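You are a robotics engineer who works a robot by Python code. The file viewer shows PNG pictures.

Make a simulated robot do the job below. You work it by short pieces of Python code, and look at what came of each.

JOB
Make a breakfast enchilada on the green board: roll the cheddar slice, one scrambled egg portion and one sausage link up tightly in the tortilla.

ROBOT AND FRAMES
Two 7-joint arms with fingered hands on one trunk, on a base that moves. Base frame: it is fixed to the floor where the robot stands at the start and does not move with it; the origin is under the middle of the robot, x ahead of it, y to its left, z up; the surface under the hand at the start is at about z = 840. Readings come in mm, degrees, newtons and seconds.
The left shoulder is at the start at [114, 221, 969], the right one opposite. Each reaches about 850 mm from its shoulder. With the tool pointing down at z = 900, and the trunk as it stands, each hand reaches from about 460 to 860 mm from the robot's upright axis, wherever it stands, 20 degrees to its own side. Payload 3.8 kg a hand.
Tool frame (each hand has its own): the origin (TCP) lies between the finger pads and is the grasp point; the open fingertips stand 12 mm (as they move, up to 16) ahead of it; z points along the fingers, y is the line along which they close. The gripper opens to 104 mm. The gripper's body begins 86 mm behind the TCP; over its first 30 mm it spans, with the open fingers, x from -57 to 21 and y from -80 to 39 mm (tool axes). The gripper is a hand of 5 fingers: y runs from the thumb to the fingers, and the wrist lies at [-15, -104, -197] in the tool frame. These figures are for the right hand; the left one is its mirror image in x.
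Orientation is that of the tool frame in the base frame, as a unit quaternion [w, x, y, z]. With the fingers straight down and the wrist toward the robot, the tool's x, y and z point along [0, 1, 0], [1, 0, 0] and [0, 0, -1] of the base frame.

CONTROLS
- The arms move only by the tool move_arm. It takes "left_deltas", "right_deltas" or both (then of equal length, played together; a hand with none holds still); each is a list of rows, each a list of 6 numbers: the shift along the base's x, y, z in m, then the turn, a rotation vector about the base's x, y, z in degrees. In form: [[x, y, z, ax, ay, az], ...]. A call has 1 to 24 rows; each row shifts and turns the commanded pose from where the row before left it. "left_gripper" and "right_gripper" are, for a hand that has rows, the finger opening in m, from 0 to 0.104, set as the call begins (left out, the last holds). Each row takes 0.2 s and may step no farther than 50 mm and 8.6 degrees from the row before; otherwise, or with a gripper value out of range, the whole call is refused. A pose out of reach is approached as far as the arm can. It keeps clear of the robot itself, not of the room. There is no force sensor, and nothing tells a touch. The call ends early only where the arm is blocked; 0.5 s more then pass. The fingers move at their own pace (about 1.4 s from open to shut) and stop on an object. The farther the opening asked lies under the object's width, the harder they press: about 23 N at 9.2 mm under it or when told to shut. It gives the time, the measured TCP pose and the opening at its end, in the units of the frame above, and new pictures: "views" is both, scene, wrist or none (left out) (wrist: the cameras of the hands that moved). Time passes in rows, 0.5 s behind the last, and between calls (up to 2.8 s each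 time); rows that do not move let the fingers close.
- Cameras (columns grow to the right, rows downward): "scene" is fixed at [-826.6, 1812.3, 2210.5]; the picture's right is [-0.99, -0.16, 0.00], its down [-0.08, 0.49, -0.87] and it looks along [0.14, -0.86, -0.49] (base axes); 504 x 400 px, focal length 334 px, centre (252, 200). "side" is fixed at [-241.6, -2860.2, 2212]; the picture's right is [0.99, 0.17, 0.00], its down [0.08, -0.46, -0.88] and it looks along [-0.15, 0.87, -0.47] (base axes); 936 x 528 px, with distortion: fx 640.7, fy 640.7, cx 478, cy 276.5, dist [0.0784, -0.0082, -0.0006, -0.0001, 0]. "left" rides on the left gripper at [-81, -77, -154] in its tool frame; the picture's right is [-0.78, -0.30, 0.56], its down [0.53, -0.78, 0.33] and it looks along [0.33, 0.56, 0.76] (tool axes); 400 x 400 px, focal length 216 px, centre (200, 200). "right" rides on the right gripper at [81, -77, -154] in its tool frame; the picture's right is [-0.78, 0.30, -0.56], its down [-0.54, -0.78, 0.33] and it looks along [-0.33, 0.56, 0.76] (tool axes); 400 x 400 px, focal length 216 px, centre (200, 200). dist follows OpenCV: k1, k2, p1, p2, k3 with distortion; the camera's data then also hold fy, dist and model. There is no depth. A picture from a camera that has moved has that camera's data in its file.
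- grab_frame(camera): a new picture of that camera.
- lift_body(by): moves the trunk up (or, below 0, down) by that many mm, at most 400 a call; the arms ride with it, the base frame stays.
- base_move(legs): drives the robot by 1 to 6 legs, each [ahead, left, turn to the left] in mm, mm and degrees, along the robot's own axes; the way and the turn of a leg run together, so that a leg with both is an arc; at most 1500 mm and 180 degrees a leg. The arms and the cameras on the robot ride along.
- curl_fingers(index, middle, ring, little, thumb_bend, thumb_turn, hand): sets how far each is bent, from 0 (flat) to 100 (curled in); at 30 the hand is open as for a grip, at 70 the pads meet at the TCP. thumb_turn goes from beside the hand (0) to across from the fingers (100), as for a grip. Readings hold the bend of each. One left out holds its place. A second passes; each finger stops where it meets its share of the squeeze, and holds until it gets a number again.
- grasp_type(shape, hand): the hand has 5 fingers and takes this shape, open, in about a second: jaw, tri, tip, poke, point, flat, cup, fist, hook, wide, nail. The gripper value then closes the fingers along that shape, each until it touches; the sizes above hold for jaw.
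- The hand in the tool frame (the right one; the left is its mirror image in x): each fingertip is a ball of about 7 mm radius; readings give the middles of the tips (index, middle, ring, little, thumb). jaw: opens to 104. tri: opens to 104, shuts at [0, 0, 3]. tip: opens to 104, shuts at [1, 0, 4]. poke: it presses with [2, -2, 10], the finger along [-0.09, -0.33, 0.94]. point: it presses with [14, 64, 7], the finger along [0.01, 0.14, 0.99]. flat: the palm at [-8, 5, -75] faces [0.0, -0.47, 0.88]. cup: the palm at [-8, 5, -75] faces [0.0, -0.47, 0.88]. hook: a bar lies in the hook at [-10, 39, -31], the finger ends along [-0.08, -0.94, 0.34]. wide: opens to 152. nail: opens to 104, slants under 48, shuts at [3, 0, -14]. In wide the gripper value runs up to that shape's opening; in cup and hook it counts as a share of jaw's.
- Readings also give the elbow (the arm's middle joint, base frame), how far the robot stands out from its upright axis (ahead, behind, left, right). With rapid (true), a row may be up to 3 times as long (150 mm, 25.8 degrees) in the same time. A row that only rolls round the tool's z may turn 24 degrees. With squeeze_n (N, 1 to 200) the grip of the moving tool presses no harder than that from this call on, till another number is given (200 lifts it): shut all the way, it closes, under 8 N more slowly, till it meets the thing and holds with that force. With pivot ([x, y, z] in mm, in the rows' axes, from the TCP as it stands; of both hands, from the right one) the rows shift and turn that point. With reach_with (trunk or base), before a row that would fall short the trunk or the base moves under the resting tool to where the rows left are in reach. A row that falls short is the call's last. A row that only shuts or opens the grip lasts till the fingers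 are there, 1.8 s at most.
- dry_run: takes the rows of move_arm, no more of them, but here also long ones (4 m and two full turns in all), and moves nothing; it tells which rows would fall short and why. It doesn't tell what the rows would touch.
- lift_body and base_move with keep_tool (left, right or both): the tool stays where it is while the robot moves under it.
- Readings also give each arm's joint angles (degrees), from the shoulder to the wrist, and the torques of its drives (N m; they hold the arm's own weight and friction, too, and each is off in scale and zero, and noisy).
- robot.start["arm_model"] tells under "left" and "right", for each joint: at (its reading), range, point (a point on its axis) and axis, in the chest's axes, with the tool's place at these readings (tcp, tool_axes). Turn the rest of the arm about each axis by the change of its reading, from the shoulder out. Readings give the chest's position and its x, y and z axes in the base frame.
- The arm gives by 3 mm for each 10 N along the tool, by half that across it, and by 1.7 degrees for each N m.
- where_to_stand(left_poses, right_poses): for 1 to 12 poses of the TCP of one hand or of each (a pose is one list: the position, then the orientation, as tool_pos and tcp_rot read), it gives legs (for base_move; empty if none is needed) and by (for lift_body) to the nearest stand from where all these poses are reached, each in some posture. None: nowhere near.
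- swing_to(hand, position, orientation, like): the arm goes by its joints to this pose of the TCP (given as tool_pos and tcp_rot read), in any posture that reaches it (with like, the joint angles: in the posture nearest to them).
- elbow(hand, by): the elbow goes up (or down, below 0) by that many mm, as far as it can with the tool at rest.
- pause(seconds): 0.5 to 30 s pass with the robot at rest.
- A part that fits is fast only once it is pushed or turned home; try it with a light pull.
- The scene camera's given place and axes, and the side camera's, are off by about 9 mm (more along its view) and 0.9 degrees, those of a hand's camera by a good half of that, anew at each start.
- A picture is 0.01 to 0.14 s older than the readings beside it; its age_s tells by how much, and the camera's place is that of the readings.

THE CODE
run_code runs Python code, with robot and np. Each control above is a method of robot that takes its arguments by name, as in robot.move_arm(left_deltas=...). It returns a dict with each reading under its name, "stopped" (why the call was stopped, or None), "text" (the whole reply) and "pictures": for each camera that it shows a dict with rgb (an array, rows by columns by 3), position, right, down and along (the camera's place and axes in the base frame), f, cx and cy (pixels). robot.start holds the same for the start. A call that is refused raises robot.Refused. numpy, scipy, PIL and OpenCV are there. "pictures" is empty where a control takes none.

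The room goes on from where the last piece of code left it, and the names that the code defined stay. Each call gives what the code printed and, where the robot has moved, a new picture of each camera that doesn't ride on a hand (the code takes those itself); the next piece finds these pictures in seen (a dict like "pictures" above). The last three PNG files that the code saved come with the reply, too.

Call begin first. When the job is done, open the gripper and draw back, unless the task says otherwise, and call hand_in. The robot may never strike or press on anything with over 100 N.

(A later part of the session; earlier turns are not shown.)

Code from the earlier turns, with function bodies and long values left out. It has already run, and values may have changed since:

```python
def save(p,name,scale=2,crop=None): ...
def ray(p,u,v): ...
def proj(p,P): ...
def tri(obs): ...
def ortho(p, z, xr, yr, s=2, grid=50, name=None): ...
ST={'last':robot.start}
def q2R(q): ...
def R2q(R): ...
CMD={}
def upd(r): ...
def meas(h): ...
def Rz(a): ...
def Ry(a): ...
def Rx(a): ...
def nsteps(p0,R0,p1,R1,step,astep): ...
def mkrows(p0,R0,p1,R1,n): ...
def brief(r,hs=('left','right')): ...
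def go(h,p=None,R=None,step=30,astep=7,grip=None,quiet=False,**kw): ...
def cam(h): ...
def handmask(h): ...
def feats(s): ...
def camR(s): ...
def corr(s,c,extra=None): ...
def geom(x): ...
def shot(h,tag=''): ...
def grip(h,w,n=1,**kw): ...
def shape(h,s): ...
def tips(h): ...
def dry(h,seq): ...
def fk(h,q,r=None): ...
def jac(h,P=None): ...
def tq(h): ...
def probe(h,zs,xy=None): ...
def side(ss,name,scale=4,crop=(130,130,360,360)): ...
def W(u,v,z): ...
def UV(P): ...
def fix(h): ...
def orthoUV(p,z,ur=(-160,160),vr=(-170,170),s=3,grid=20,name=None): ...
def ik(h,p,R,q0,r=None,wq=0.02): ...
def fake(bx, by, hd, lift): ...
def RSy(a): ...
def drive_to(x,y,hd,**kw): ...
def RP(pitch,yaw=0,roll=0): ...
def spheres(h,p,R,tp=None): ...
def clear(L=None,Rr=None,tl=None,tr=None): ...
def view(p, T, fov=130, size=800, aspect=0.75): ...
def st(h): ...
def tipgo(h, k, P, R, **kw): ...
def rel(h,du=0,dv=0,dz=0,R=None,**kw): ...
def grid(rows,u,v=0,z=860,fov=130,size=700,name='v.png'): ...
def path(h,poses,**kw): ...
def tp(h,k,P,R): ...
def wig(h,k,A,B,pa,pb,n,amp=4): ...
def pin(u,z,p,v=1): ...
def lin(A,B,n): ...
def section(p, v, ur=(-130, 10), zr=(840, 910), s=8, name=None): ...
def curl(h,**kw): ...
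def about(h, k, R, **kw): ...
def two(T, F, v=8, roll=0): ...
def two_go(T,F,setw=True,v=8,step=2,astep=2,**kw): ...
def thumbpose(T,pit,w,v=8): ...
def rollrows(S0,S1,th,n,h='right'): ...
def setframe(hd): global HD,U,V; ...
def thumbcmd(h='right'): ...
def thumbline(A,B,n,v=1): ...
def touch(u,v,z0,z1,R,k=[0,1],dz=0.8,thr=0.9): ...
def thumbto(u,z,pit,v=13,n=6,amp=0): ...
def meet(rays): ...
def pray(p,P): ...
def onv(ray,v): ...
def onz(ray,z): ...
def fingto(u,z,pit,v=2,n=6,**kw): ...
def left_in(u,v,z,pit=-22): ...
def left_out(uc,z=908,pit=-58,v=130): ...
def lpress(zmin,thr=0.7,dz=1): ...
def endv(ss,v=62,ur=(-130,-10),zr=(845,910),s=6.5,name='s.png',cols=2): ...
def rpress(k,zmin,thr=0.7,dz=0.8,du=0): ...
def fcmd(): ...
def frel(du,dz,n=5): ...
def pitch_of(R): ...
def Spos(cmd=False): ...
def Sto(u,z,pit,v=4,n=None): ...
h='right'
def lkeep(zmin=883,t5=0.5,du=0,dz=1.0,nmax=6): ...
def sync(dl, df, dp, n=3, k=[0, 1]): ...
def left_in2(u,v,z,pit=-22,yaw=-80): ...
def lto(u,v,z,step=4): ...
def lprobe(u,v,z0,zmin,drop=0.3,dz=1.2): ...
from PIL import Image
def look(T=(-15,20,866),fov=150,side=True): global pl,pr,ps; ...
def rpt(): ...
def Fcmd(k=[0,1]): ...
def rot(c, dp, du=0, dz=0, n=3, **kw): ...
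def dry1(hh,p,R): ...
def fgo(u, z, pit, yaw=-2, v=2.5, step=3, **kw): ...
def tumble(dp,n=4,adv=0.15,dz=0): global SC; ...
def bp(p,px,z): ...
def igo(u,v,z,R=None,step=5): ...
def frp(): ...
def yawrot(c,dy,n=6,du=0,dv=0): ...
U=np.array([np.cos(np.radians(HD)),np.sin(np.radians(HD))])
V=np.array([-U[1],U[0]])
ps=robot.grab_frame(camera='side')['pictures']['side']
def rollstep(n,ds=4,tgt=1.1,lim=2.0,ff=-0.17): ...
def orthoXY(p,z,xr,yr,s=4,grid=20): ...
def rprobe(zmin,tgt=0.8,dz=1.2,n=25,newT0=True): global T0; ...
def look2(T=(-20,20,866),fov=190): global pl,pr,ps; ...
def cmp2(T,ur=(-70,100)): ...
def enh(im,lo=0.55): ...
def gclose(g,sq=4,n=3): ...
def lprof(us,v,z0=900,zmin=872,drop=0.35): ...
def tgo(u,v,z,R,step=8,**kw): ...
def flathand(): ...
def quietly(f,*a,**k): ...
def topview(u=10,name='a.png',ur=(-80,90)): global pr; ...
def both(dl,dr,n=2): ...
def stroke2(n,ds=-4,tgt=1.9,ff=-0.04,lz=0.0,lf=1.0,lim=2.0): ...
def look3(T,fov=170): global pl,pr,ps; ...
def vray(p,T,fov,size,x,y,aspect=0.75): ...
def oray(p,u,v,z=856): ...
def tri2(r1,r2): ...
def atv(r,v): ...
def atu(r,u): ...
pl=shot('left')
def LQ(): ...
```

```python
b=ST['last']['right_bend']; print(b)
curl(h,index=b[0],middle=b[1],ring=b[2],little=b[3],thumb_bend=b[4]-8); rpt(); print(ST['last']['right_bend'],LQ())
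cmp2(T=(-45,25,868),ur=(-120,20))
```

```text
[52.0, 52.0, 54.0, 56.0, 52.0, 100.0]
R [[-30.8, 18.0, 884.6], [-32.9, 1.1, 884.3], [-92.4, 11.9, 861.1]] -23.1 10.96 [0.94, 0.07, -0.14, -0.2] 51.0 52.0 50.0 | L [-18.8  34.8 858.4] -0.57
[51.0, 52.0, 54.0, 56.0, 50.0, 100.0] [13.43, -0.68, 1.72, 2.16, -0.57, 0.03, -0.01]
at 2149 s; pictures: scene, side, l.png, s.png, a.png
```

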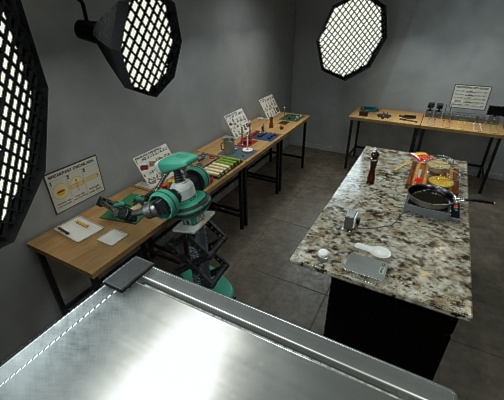

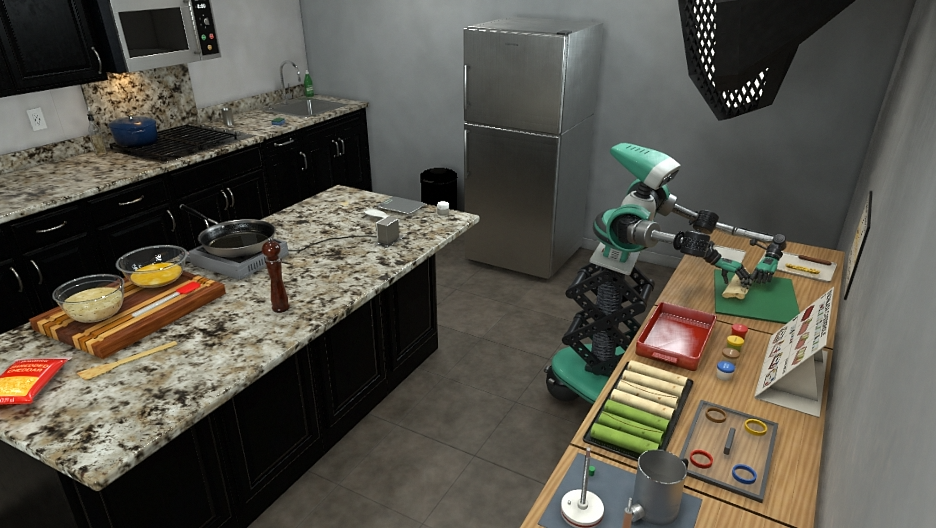

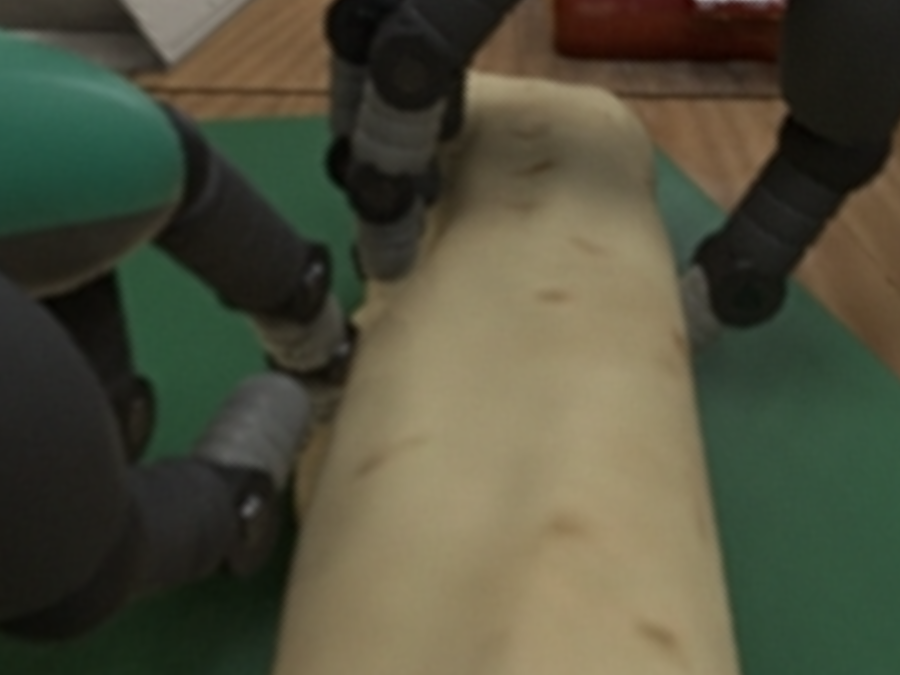

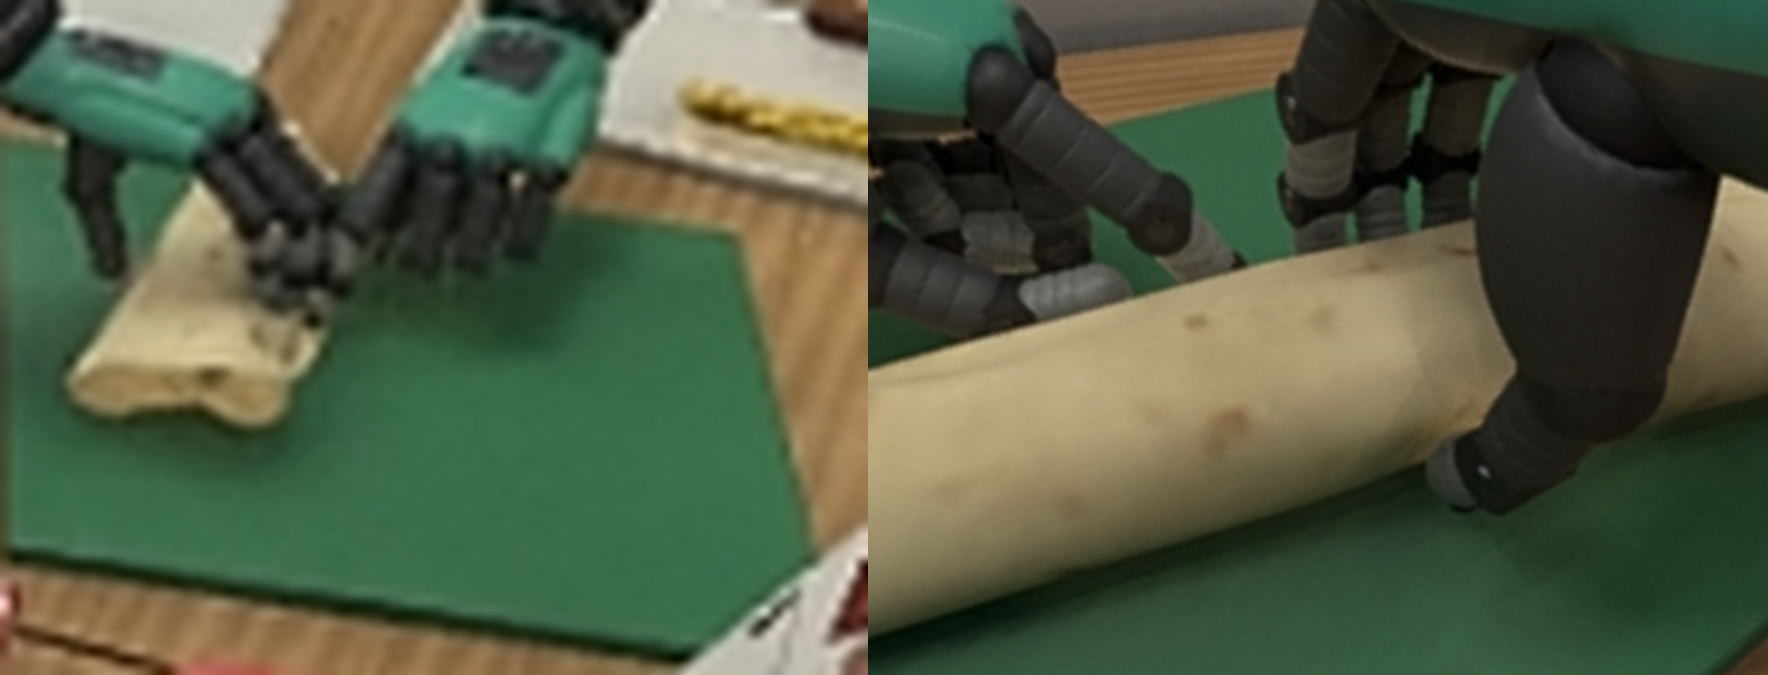

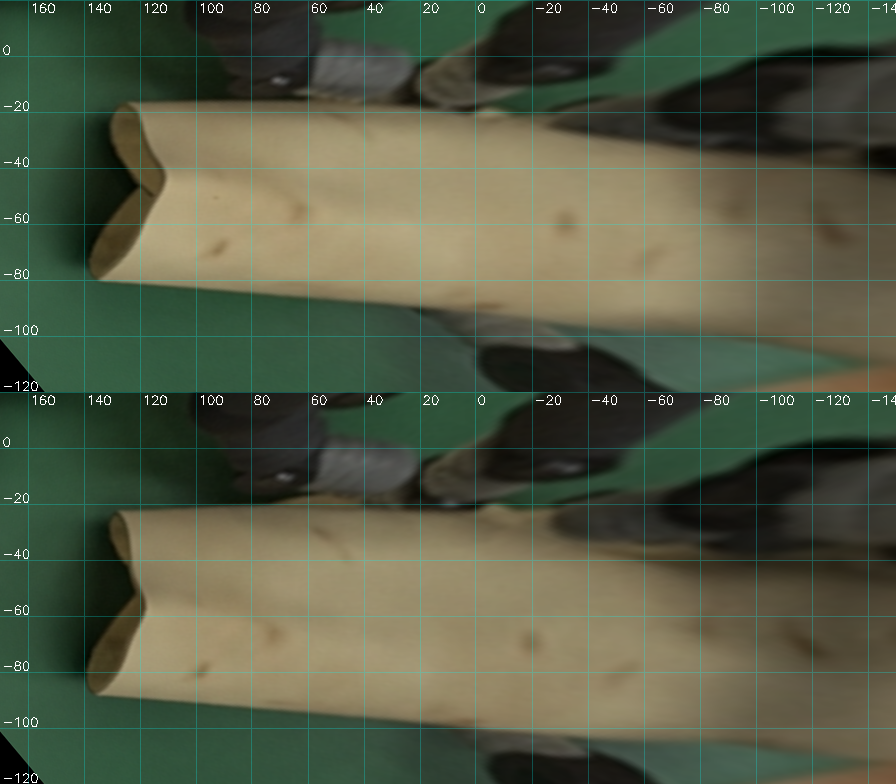

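```python
sync((0,0,0),(3,-1,1),8,n=3); print(LQ())
sync((0,0,0),(3,-1,0),8,n=3); print(LQ())
upd(robot.move_arm(right_deltas=[[0]*6],squeeze_n=20))
curl(h,thumb_bend=25); rpt(); print(ST['last']['right_bend'],LQ())
cmp2(T=(-45,25,868),ur=(-120,20))
```

```text
L [-18.9  34.8 858.4] 13.58 -0.56 | R [[-27.2, 17.9, 885.3], [-29.1, 1.0, 885.4], [-99.3, 10.6, 867.3]] -15 13.72 -0.96
[13.58, -0.49, 1.96, 2.19, -0.56, 0.14, -0.01]
L [-19.2  34.8 858.3] 13.89 -0.58 | R [[-24.9, 16.9, 883.3], [-26.8, 0.0, 883.6], [-98.7, 9.7, 875.7]] -7 14.06 -0.89
[13.89, -0.18, 2.04, 2.35, -0.58, 0.29, 0.01]
R [[-25.1, 17.0, 883.1], [-27.0, 0.1, 883.4], [-118.4, 4.5, 876.0]] -7.2 13.92 [-0.88, -0.77, -0.24, 0.0] 52.0 52.0 27.0 | L [-19.1  34.7 858.3] -0.56
[52.0, 52.0, 54.0, 56.0, 27.0, 100.0] [13.74, -0.41, 2.1, 2.2, -0.56, 0.22, 0.0]
at 2152 s; pictures: scene, side, l.png, s.png, a.png
```

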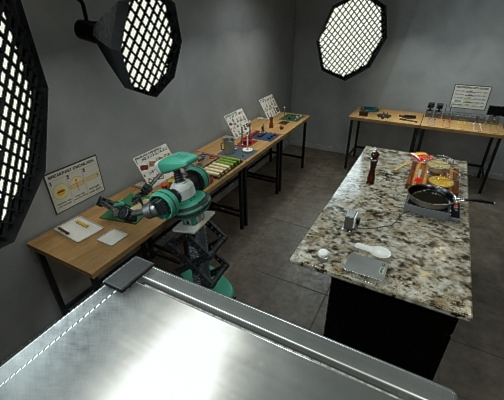

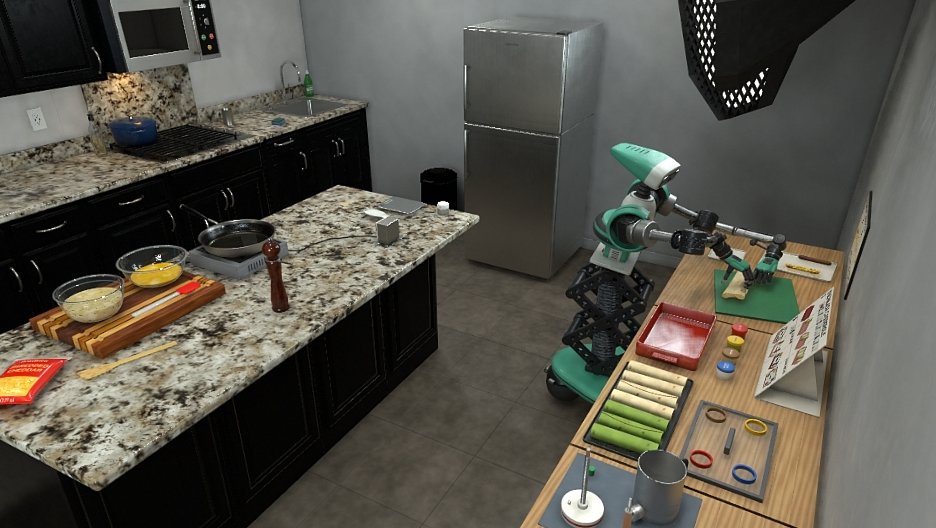

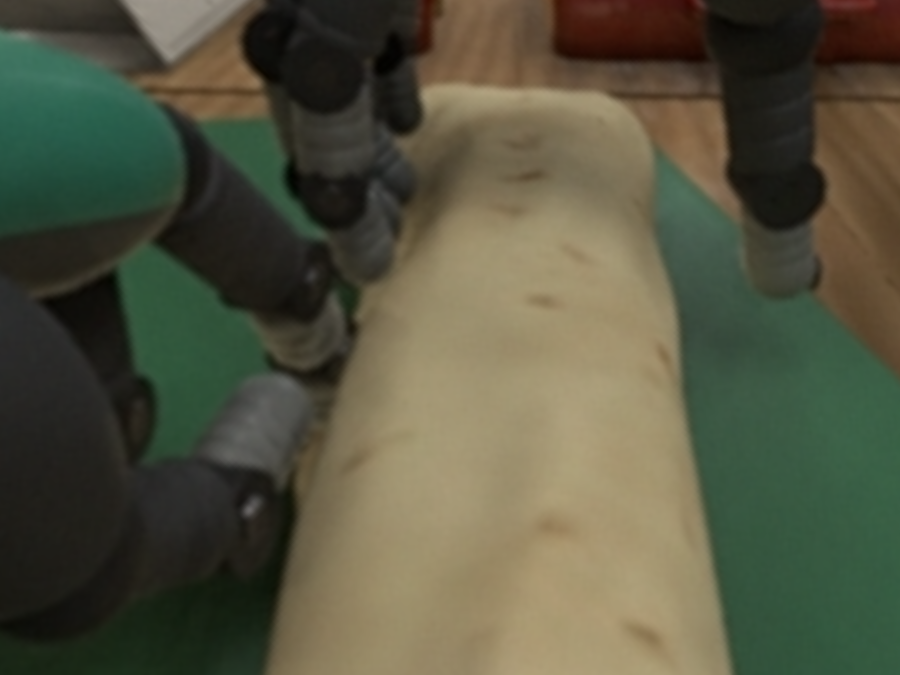

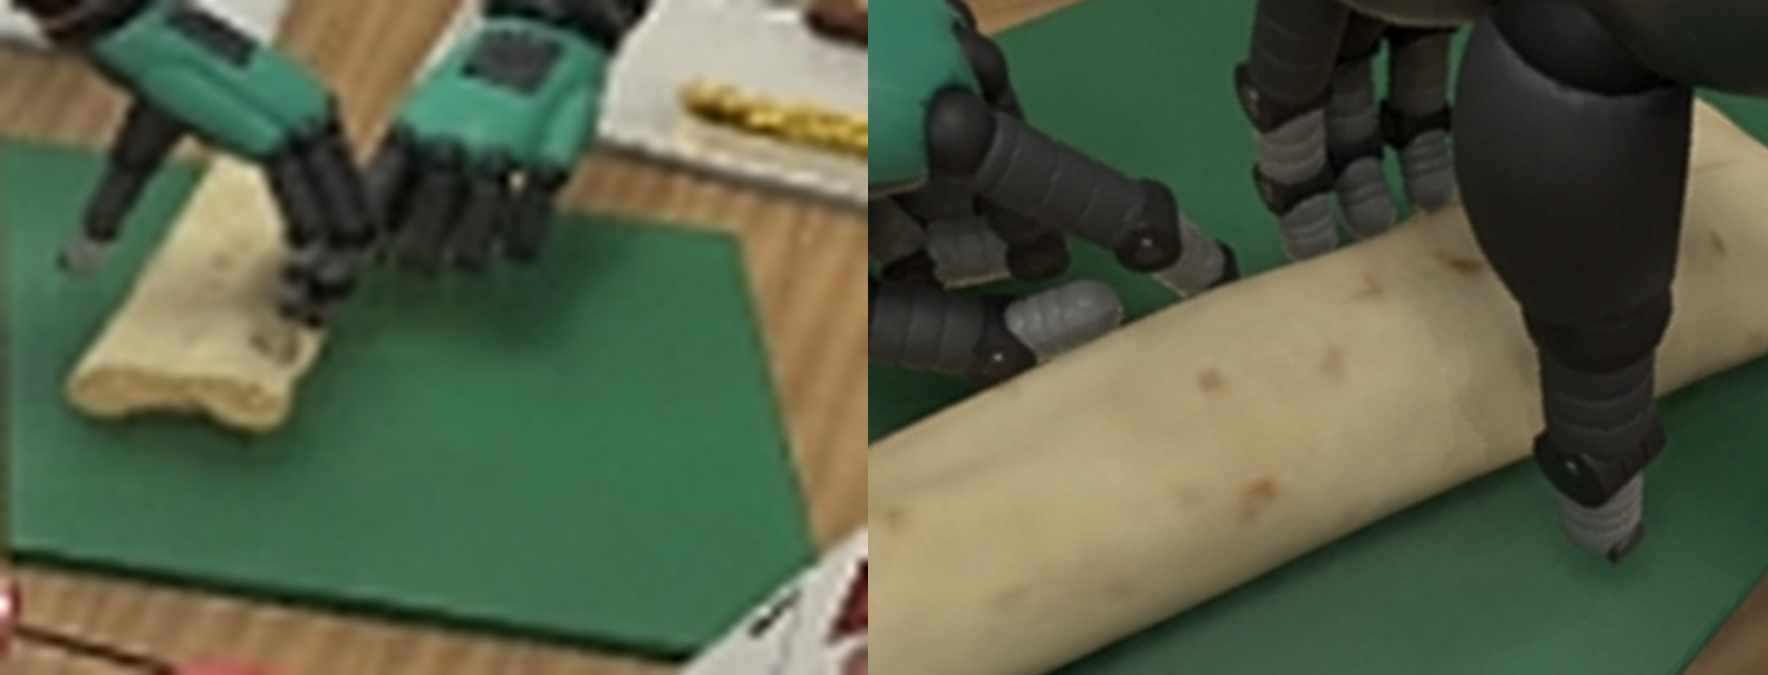

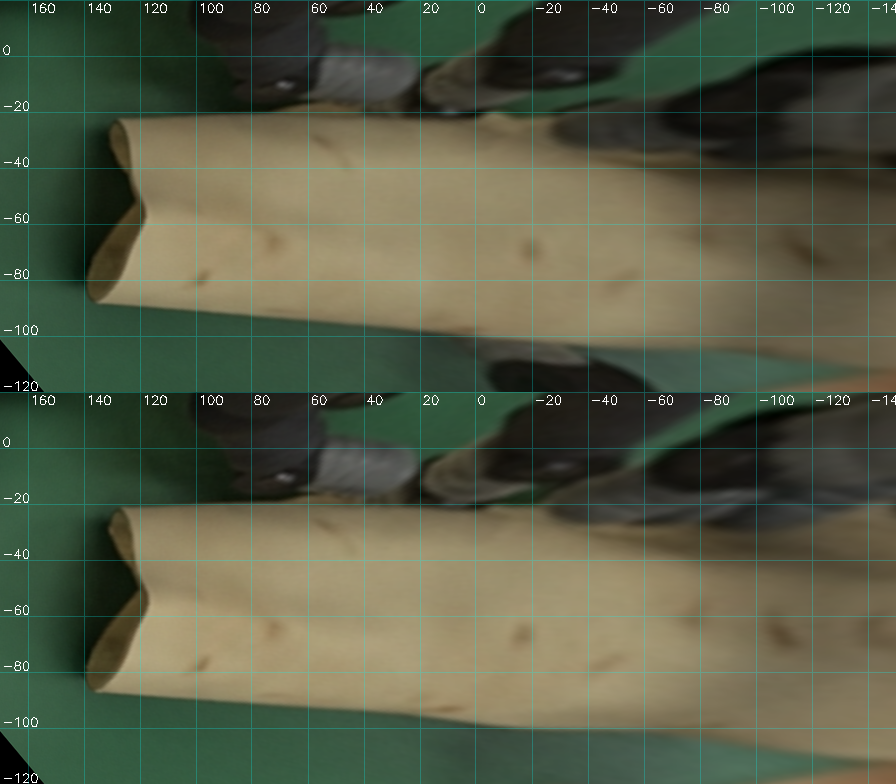

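```python
curl(h,index=50,middle=49,ring=47,little=35,thumb_bend=15)
print(np.round(UV(tips(h)),1).tolist())
for (u,v,z,pt) in [(-12,12,883,3),(-12,12,870,8),(-12,12,862,8),(-25,13,862,8)]:
    R=RP(pt,0,0); pose=tp(h,0,W(u,v,z),R)
    print(u,v,z,pt,clear(L=meas('left'),Rr=pose),np.round(UV(pose[0]+R.apply(np.array(ST['last']['right_fingertips'])))).tolist())
```

```text
[[-25.7, 17.6, 884.1], [-23.7, -0.0, 883.7], [-20.7, -17.5, 888.5], [-14.9, -29.8, 902.3], [-127.8, 3.7, 878.5]]
-12 12 883 3 (10, 1, 0, 849, 872) [[-12.0, 12.0, 883.0], [-10.0, -6.0, 882.0], [-6.0, -23.0, 886.0], [2.0, -35.0, 899.0], [-113.0, -2.0, 895.0]]
-12 12 870 8 (7, 0, 0, 849, 859) [[-12.0, 12.0, 870.0], [-10.0, -6.0, 869.0], [-6.0, -23.0, 873.0], [3.0, -36.0, 885.0], [-112.0, -2.0, 891.0]]
-12 12 862 8 (5, 0, 0, 849, 851) [[-12.0, 12.0, 862.0], [-10.0, -6.0, 861.0], [-6.0, -23.0, 865.0], [3.0, -36.0, 877.0], [-112.0, -2.0, 883.0]]
-25 13 862 8 (3, 0, 0, 849, 851) [[-25.0, 13.0, 862.0], [-23.0, -5.0, 861.0], [-19.0, -22.0, 865.0], [-10.0, -35.0, 877.0], [-125.0, -1.0, 883.0]]
at 2153 s; pictures: scene, side
```

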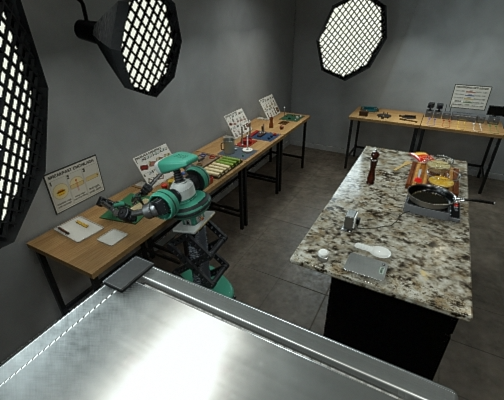

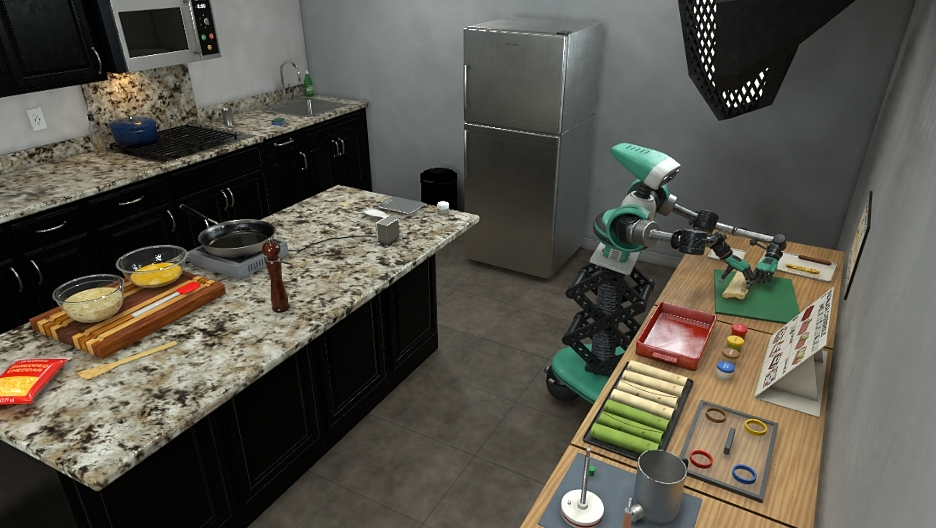

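```python
igo(-11,13,884,RP(3,0,0)); 
curl(h,index=52,middle=52,ring=53,little=45)
print(np.round(UV(tips(h)),1).tolist(),ST['last']['right_bend'])
igo(-10,14,872,RP(8,0,0)); igo(-10,14,864); rpt(); print(np.round(UV(tips(h)),1).tolist(),LQ())
cmp2(T=(-45,25,868),ur=(-120,20))
```

```text
[[-11.2, 11.2, 884.2], [-12.3, -6.1, 884.0], [-12.4, -23.0, 888.7], [0.8, -37.4, 900.3], [-112.5, -2.5, 896.9]] [52.0, 52.0, 53.0, 46.0, 9.0, 100.0]
R [[-8.2, 15.0, 865.7], [-9.3, -2.3, 865.6], [-107.8, 1.3, 887.9]] 8.2 14.8 [-0.78, -0.67, -0.08, 0.05] 52.0 52.0 9.0 | L [-19.2  34.3 858.9] -0.79
[[-8.2, 15.0, 865.7], [-9.3, -2.3, 865.6], [-9.0, -19.1, 870.2], [5.3, -33.6, 880.5], [-107.8, 1.3, 887.9]] [13.22, -0.29, 1.67, 1.83, -0.79, 0.1, -0.05]
at 2158 s; pictures: scene, side, l.png, s.png, a.png
```

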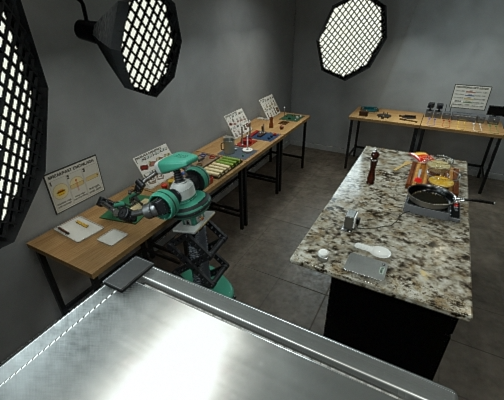

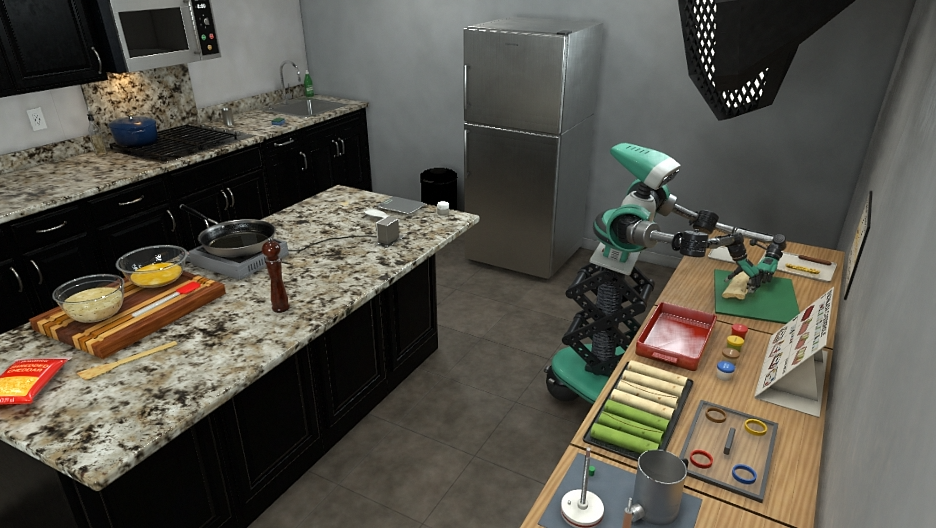

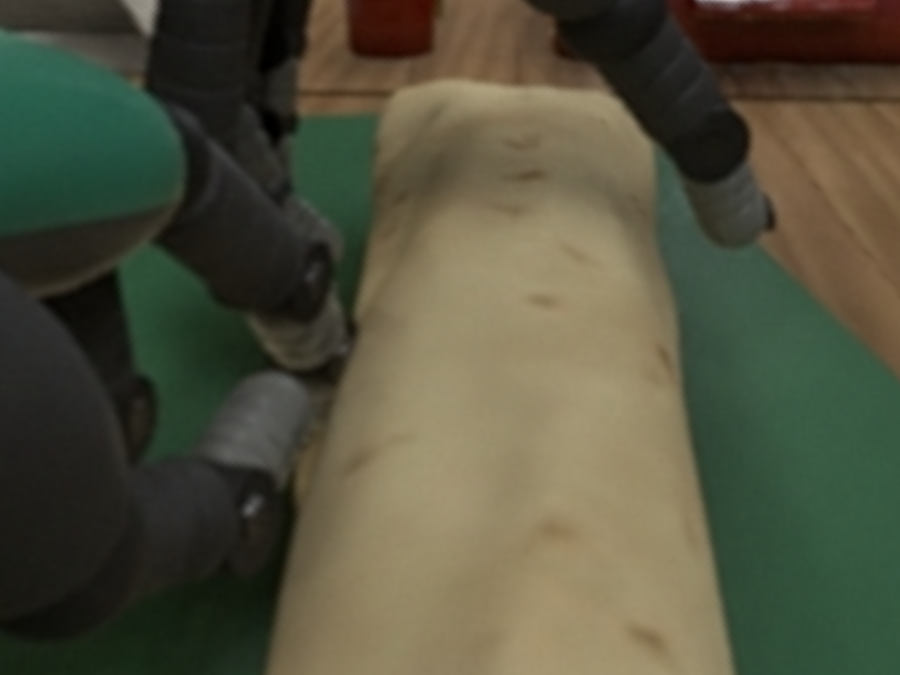

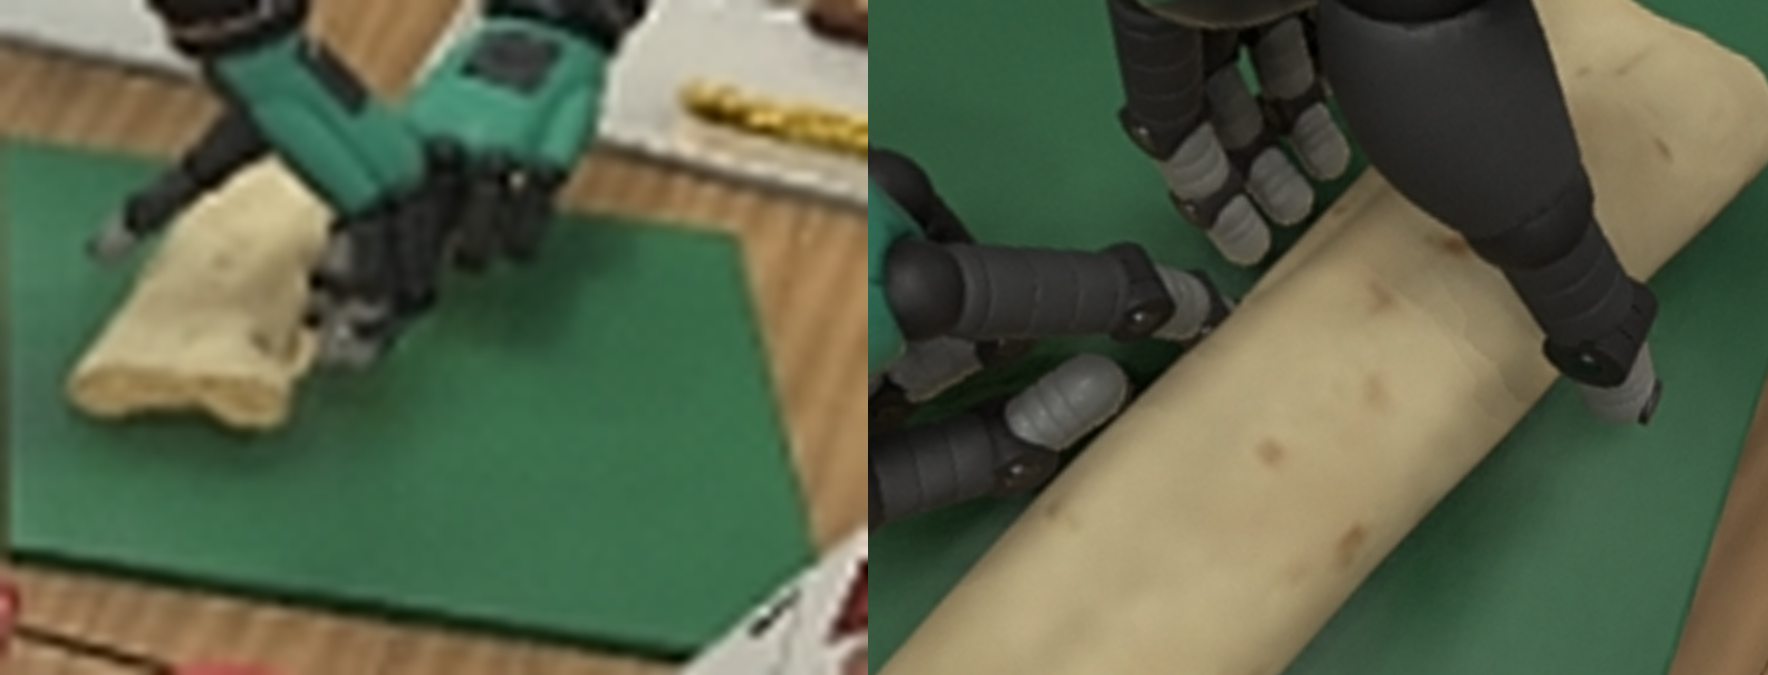

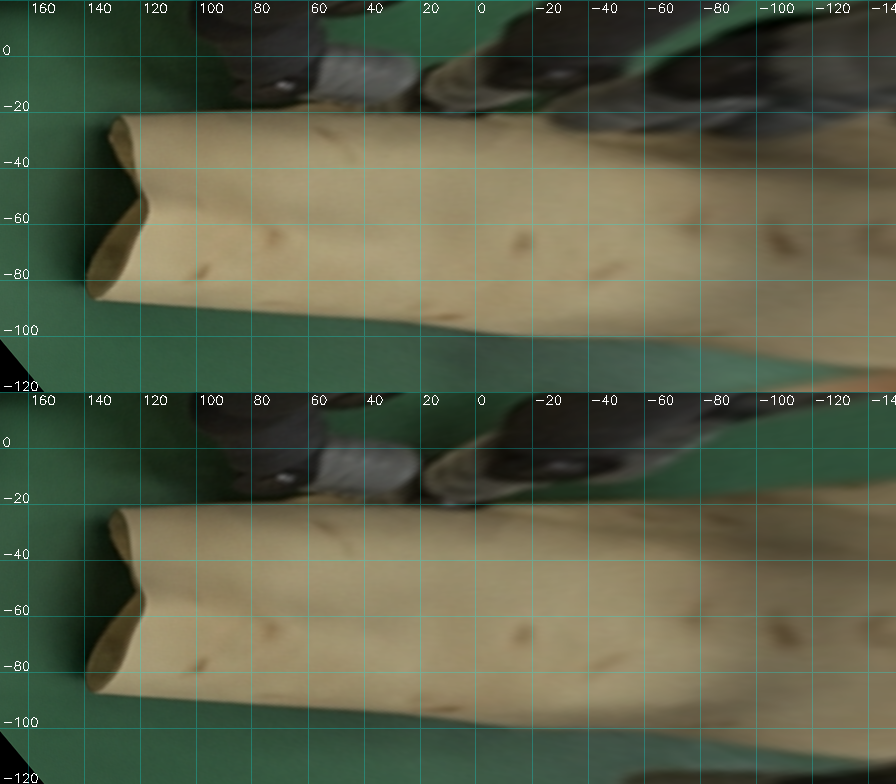

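```python
igo(-14,16,863); rpt(); print(LQ())
for u in (-18,-22,-26):
    igo(u,16.5,862.5,step=2); rpt(); print(LQ())
cmp2(T=(-45,25,868),ur=(-120,20))
```

```text
R [[-13.9, 17.1, 863.3], [-15.0, -0.2, 863.2], [-113.6, 3.3, 885.2]] 8.0 14.47 [-1.03, -0.46, -0.04, -0.06] 52.0 52.0 9.0 | L [-19.1  34.3 858.9] -0.8
[13.07, -0.15, 1.78, 1.78, -0.8, 0.11, -0.05]
R [[-19.2, 13.8, 861.8], [-20.3, -3.5, 861.7], [-118.9, 0.0, 883.7]] 8.0 15.06 [-0.52, -0.53, -0.12, 0.03] 52.0 52.0 9.0 | L [-19.2  34.4 858.8] -0.79
[13.18, -0.27, 1.77, 1.89, -0.79, 0.07, -0.04]
R [[-21.4, 17.3, 862.2], [-22.5, -0.0, 862.1], [-121.1, 3.5, 884.1]] 8.0 14.11 [-0.79, -0.41, 0.0, 0.03] 52.0 52.0 9.0 | L [-19.2  34.4 858.8] -0.78
[13.21, -0.13, 1.73, 1.95, -0.78, 0.08, -0.02]
R [[-24.6, 15.6, 863.2], [-25.6, -1.7, 863.1], [-124.2, 1.9, 885.1]] 8.0 15.03 [-0.68, -0.51, -0.14, 0.02] 52.0 52.0 9.0 | L [-19.2  34.4 858.8] -0.77
[13.16, -0.14, 1.72, 1.9, -0.77, 0.05, -0.02]
at 2162 s; pictures: scene, side, l.png, s.png, a.png
```

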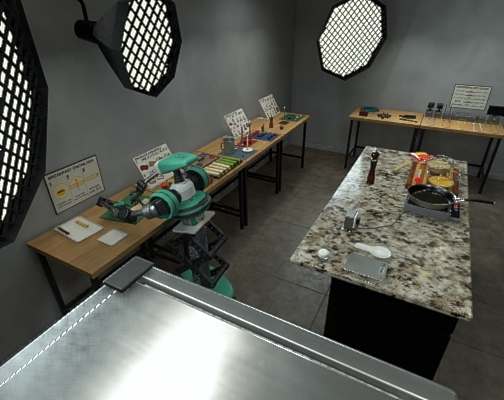

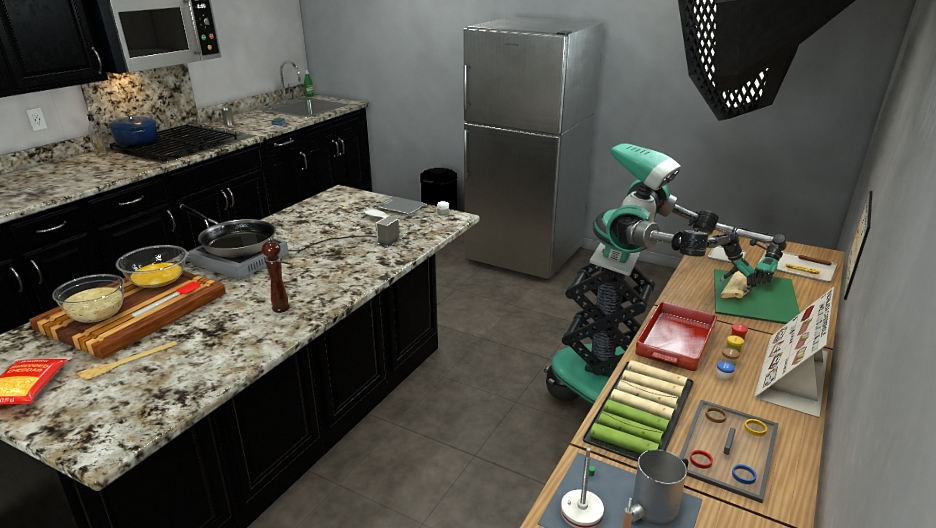

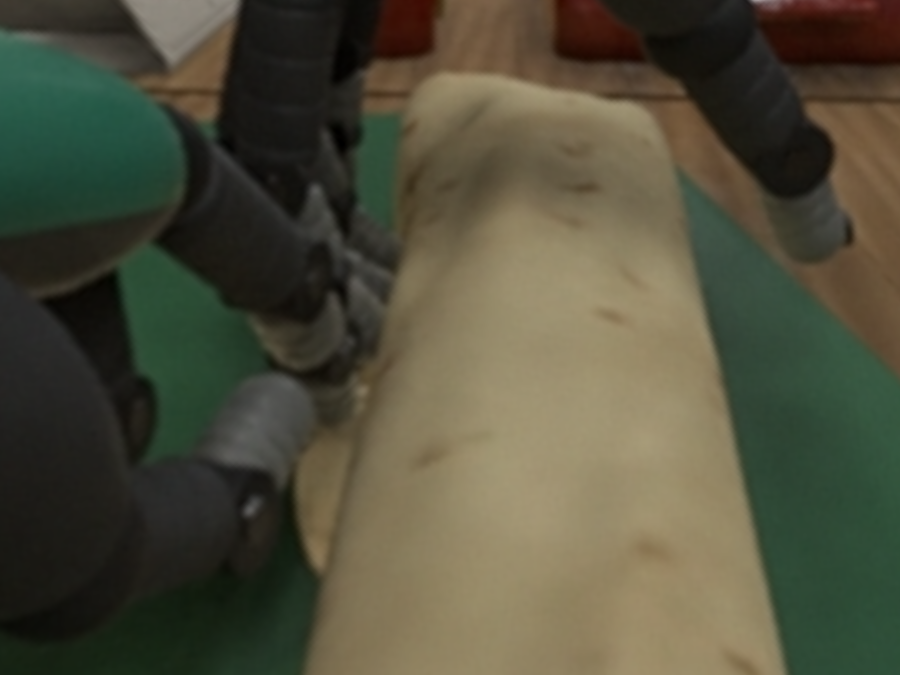

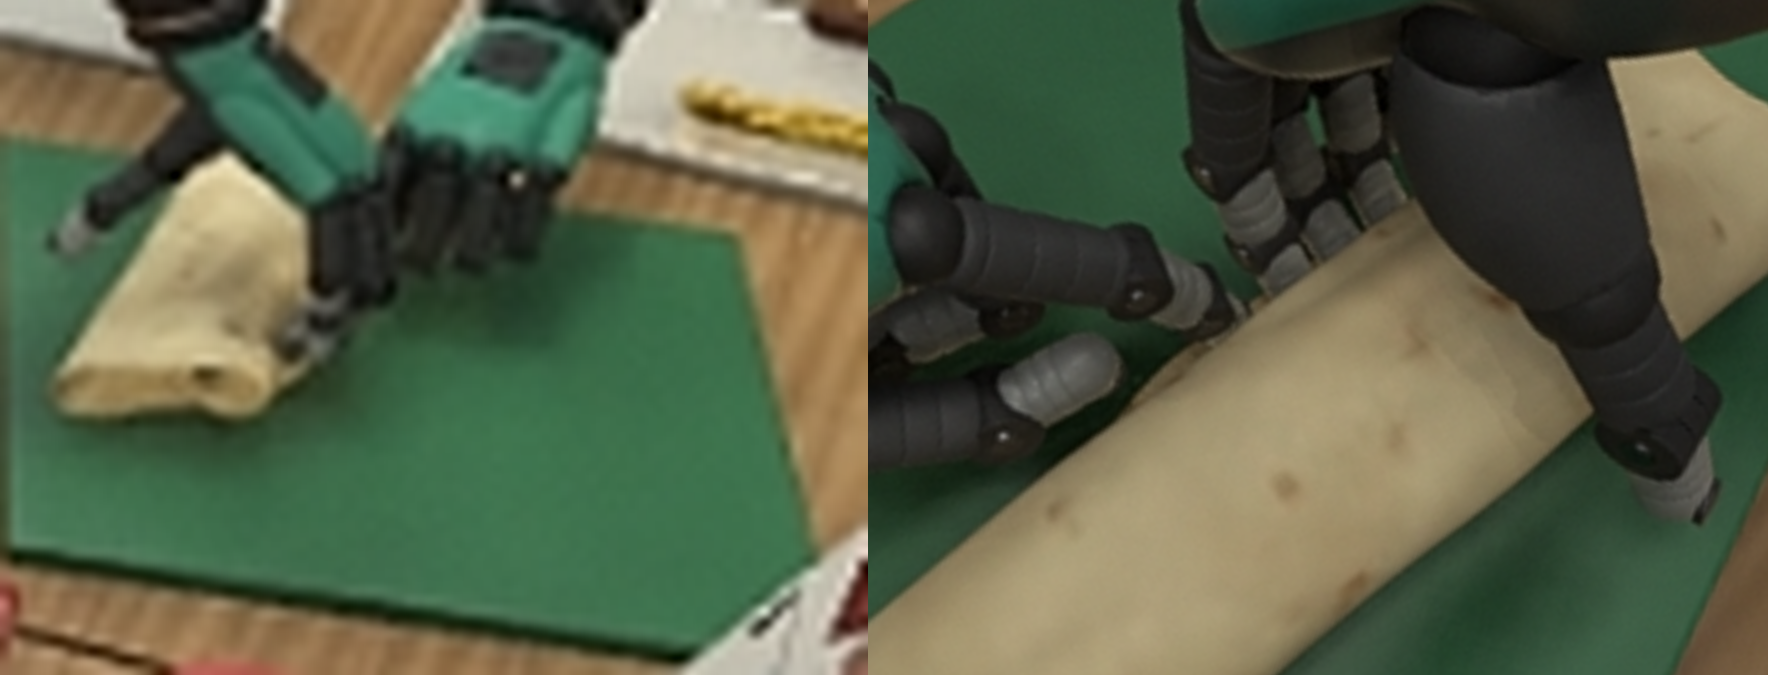

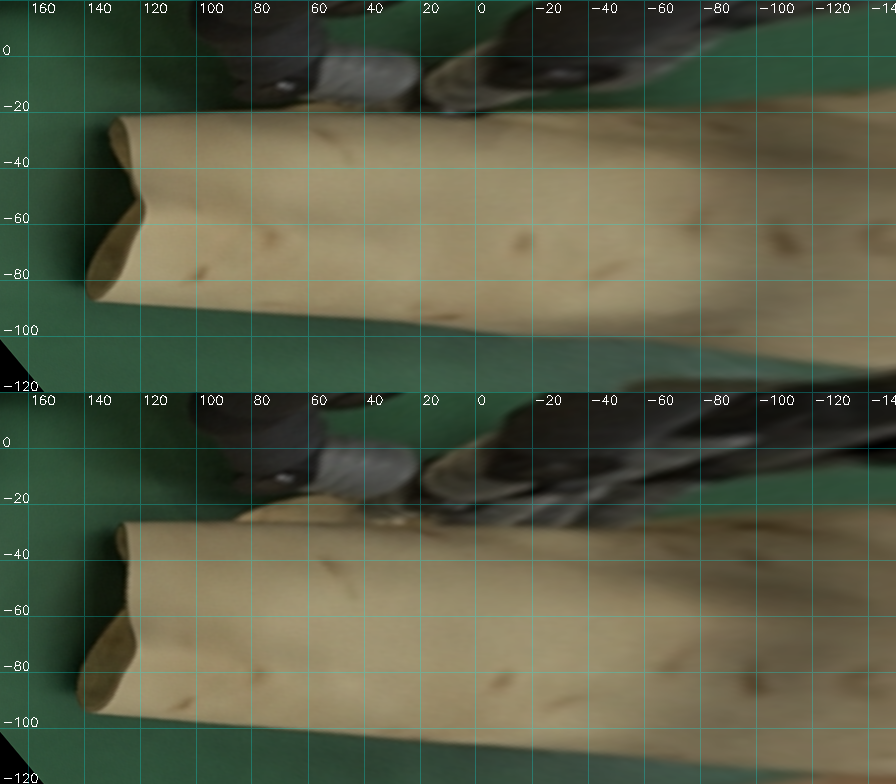

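```python
rprobe(857.5,tgt=0.8,dz=1.0,n=10); rpt()
```

```text
[-26.6  15.4 861.3] 862.2 0.07 [-0.04, 0.04] L [-19.   35.  857.6] -0.84
[-26.2  16.5 860.9] 861.5 0.21 [-0.04, 0.03] L [-19.6  35.4 859. ] -0.7
[-26.2  16.4 861.6] 861.3 0.42 [-0.07, -0.01] L [-19.8  35.3 859.1] -0.79
[-25.7  16.5 861.5] 860.3 0.41 [-0.07, 0.0] L [-20.8  35.  857.2] -0.74
[-26.   15.2 860.1] 859.3 0.63 [0.13, 0.0] L [-20.1  36.  860.7] -0.71
[-25.6  15.2 860. ] 858.3 0.74 [0.06, 0.02] L [-19.4  35.  860.4] -0.73
[-26.   16.1 860.3] 858.0 0.72 [-0.2, -0.09] L [-20.   35.5 860.6] -0.77
[-26.   16.1 859.8] 856.3 1.15 [-0.15, -0.09] L [-19.5  37.  859.8] -0.71
R [[-26.0, 16.1, 859.8], [-25.3, -1.2, 860.1], [-124.1, 3.0, 879.5]] 7.3 8.66 [0.27, 0.64, -0.15, -0.09] 53.0 53.0 9.0 | L [-19.5  37.  859.8] -0.71
at 2167 s; pictures: scene, side
```

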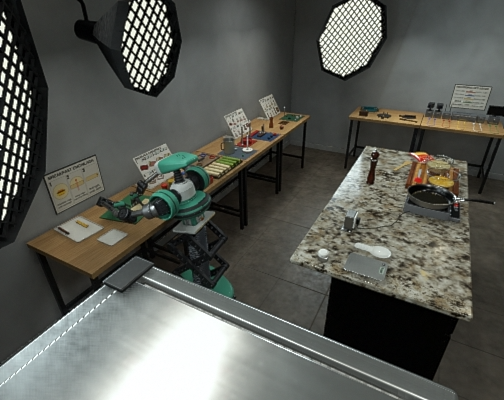

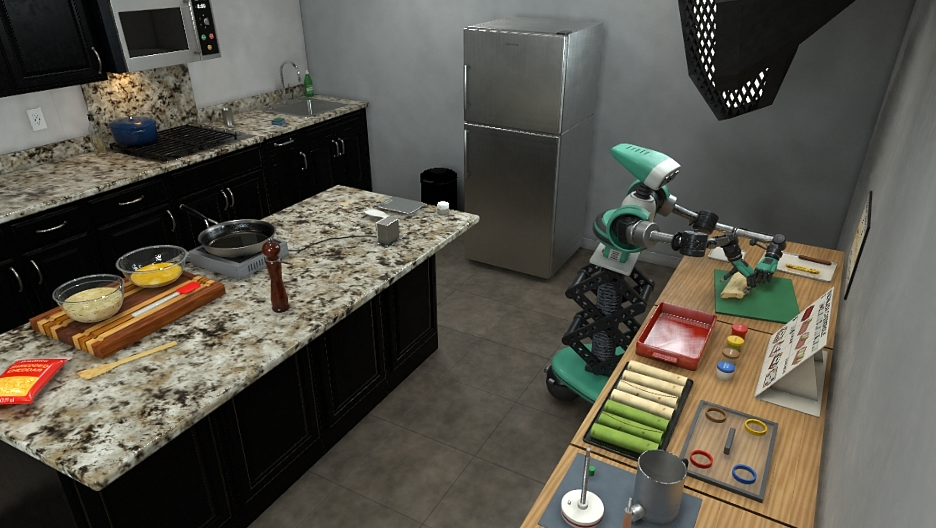

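```python
rel('left',dz=6,step=3,quiet=True); rel('left',du=5,dv=8,dz=10,step=5,quiet=True); lto(-15,52,905,step=8)
P=UV(tips('left'))[0]
for tgt in [(-40,52,878),(-60,52,878),(-85,52,878),(-85,60,878)]:
    d=np.array(tgt)-P; L=(CMD['left'][0]+np.r_[d[0]*U+d[1]*V,d[2]],CMD['left'][1]); print(tgt,clear(L=L))
rpt()
cmp2(T=(-45,25,868),ur=(-120,20))
```

```text
(-40, 52, 878) (21, 0, 1, 871, 846)
(-60, 52, 878) (24, 4, 36, 871, 846)
(-85, 52, 878) (15, 4, 36, 871, 846)
(-85, 60, 878) (23, 4, 36, 871, 846)
R [[-25.6, 16.2, 859.8], [-25.0, -1.1, 860.0], [-123.7, 3.1, 879.3]] 7.3 8.94 [0.08, 0.59, -0.17, -0.14] 54.0 53.0 9.0 | L [-14.5  51.5 905.2] 0.96
at 2171 s; pictures: scene, side, l.png, s.png, a.png
```

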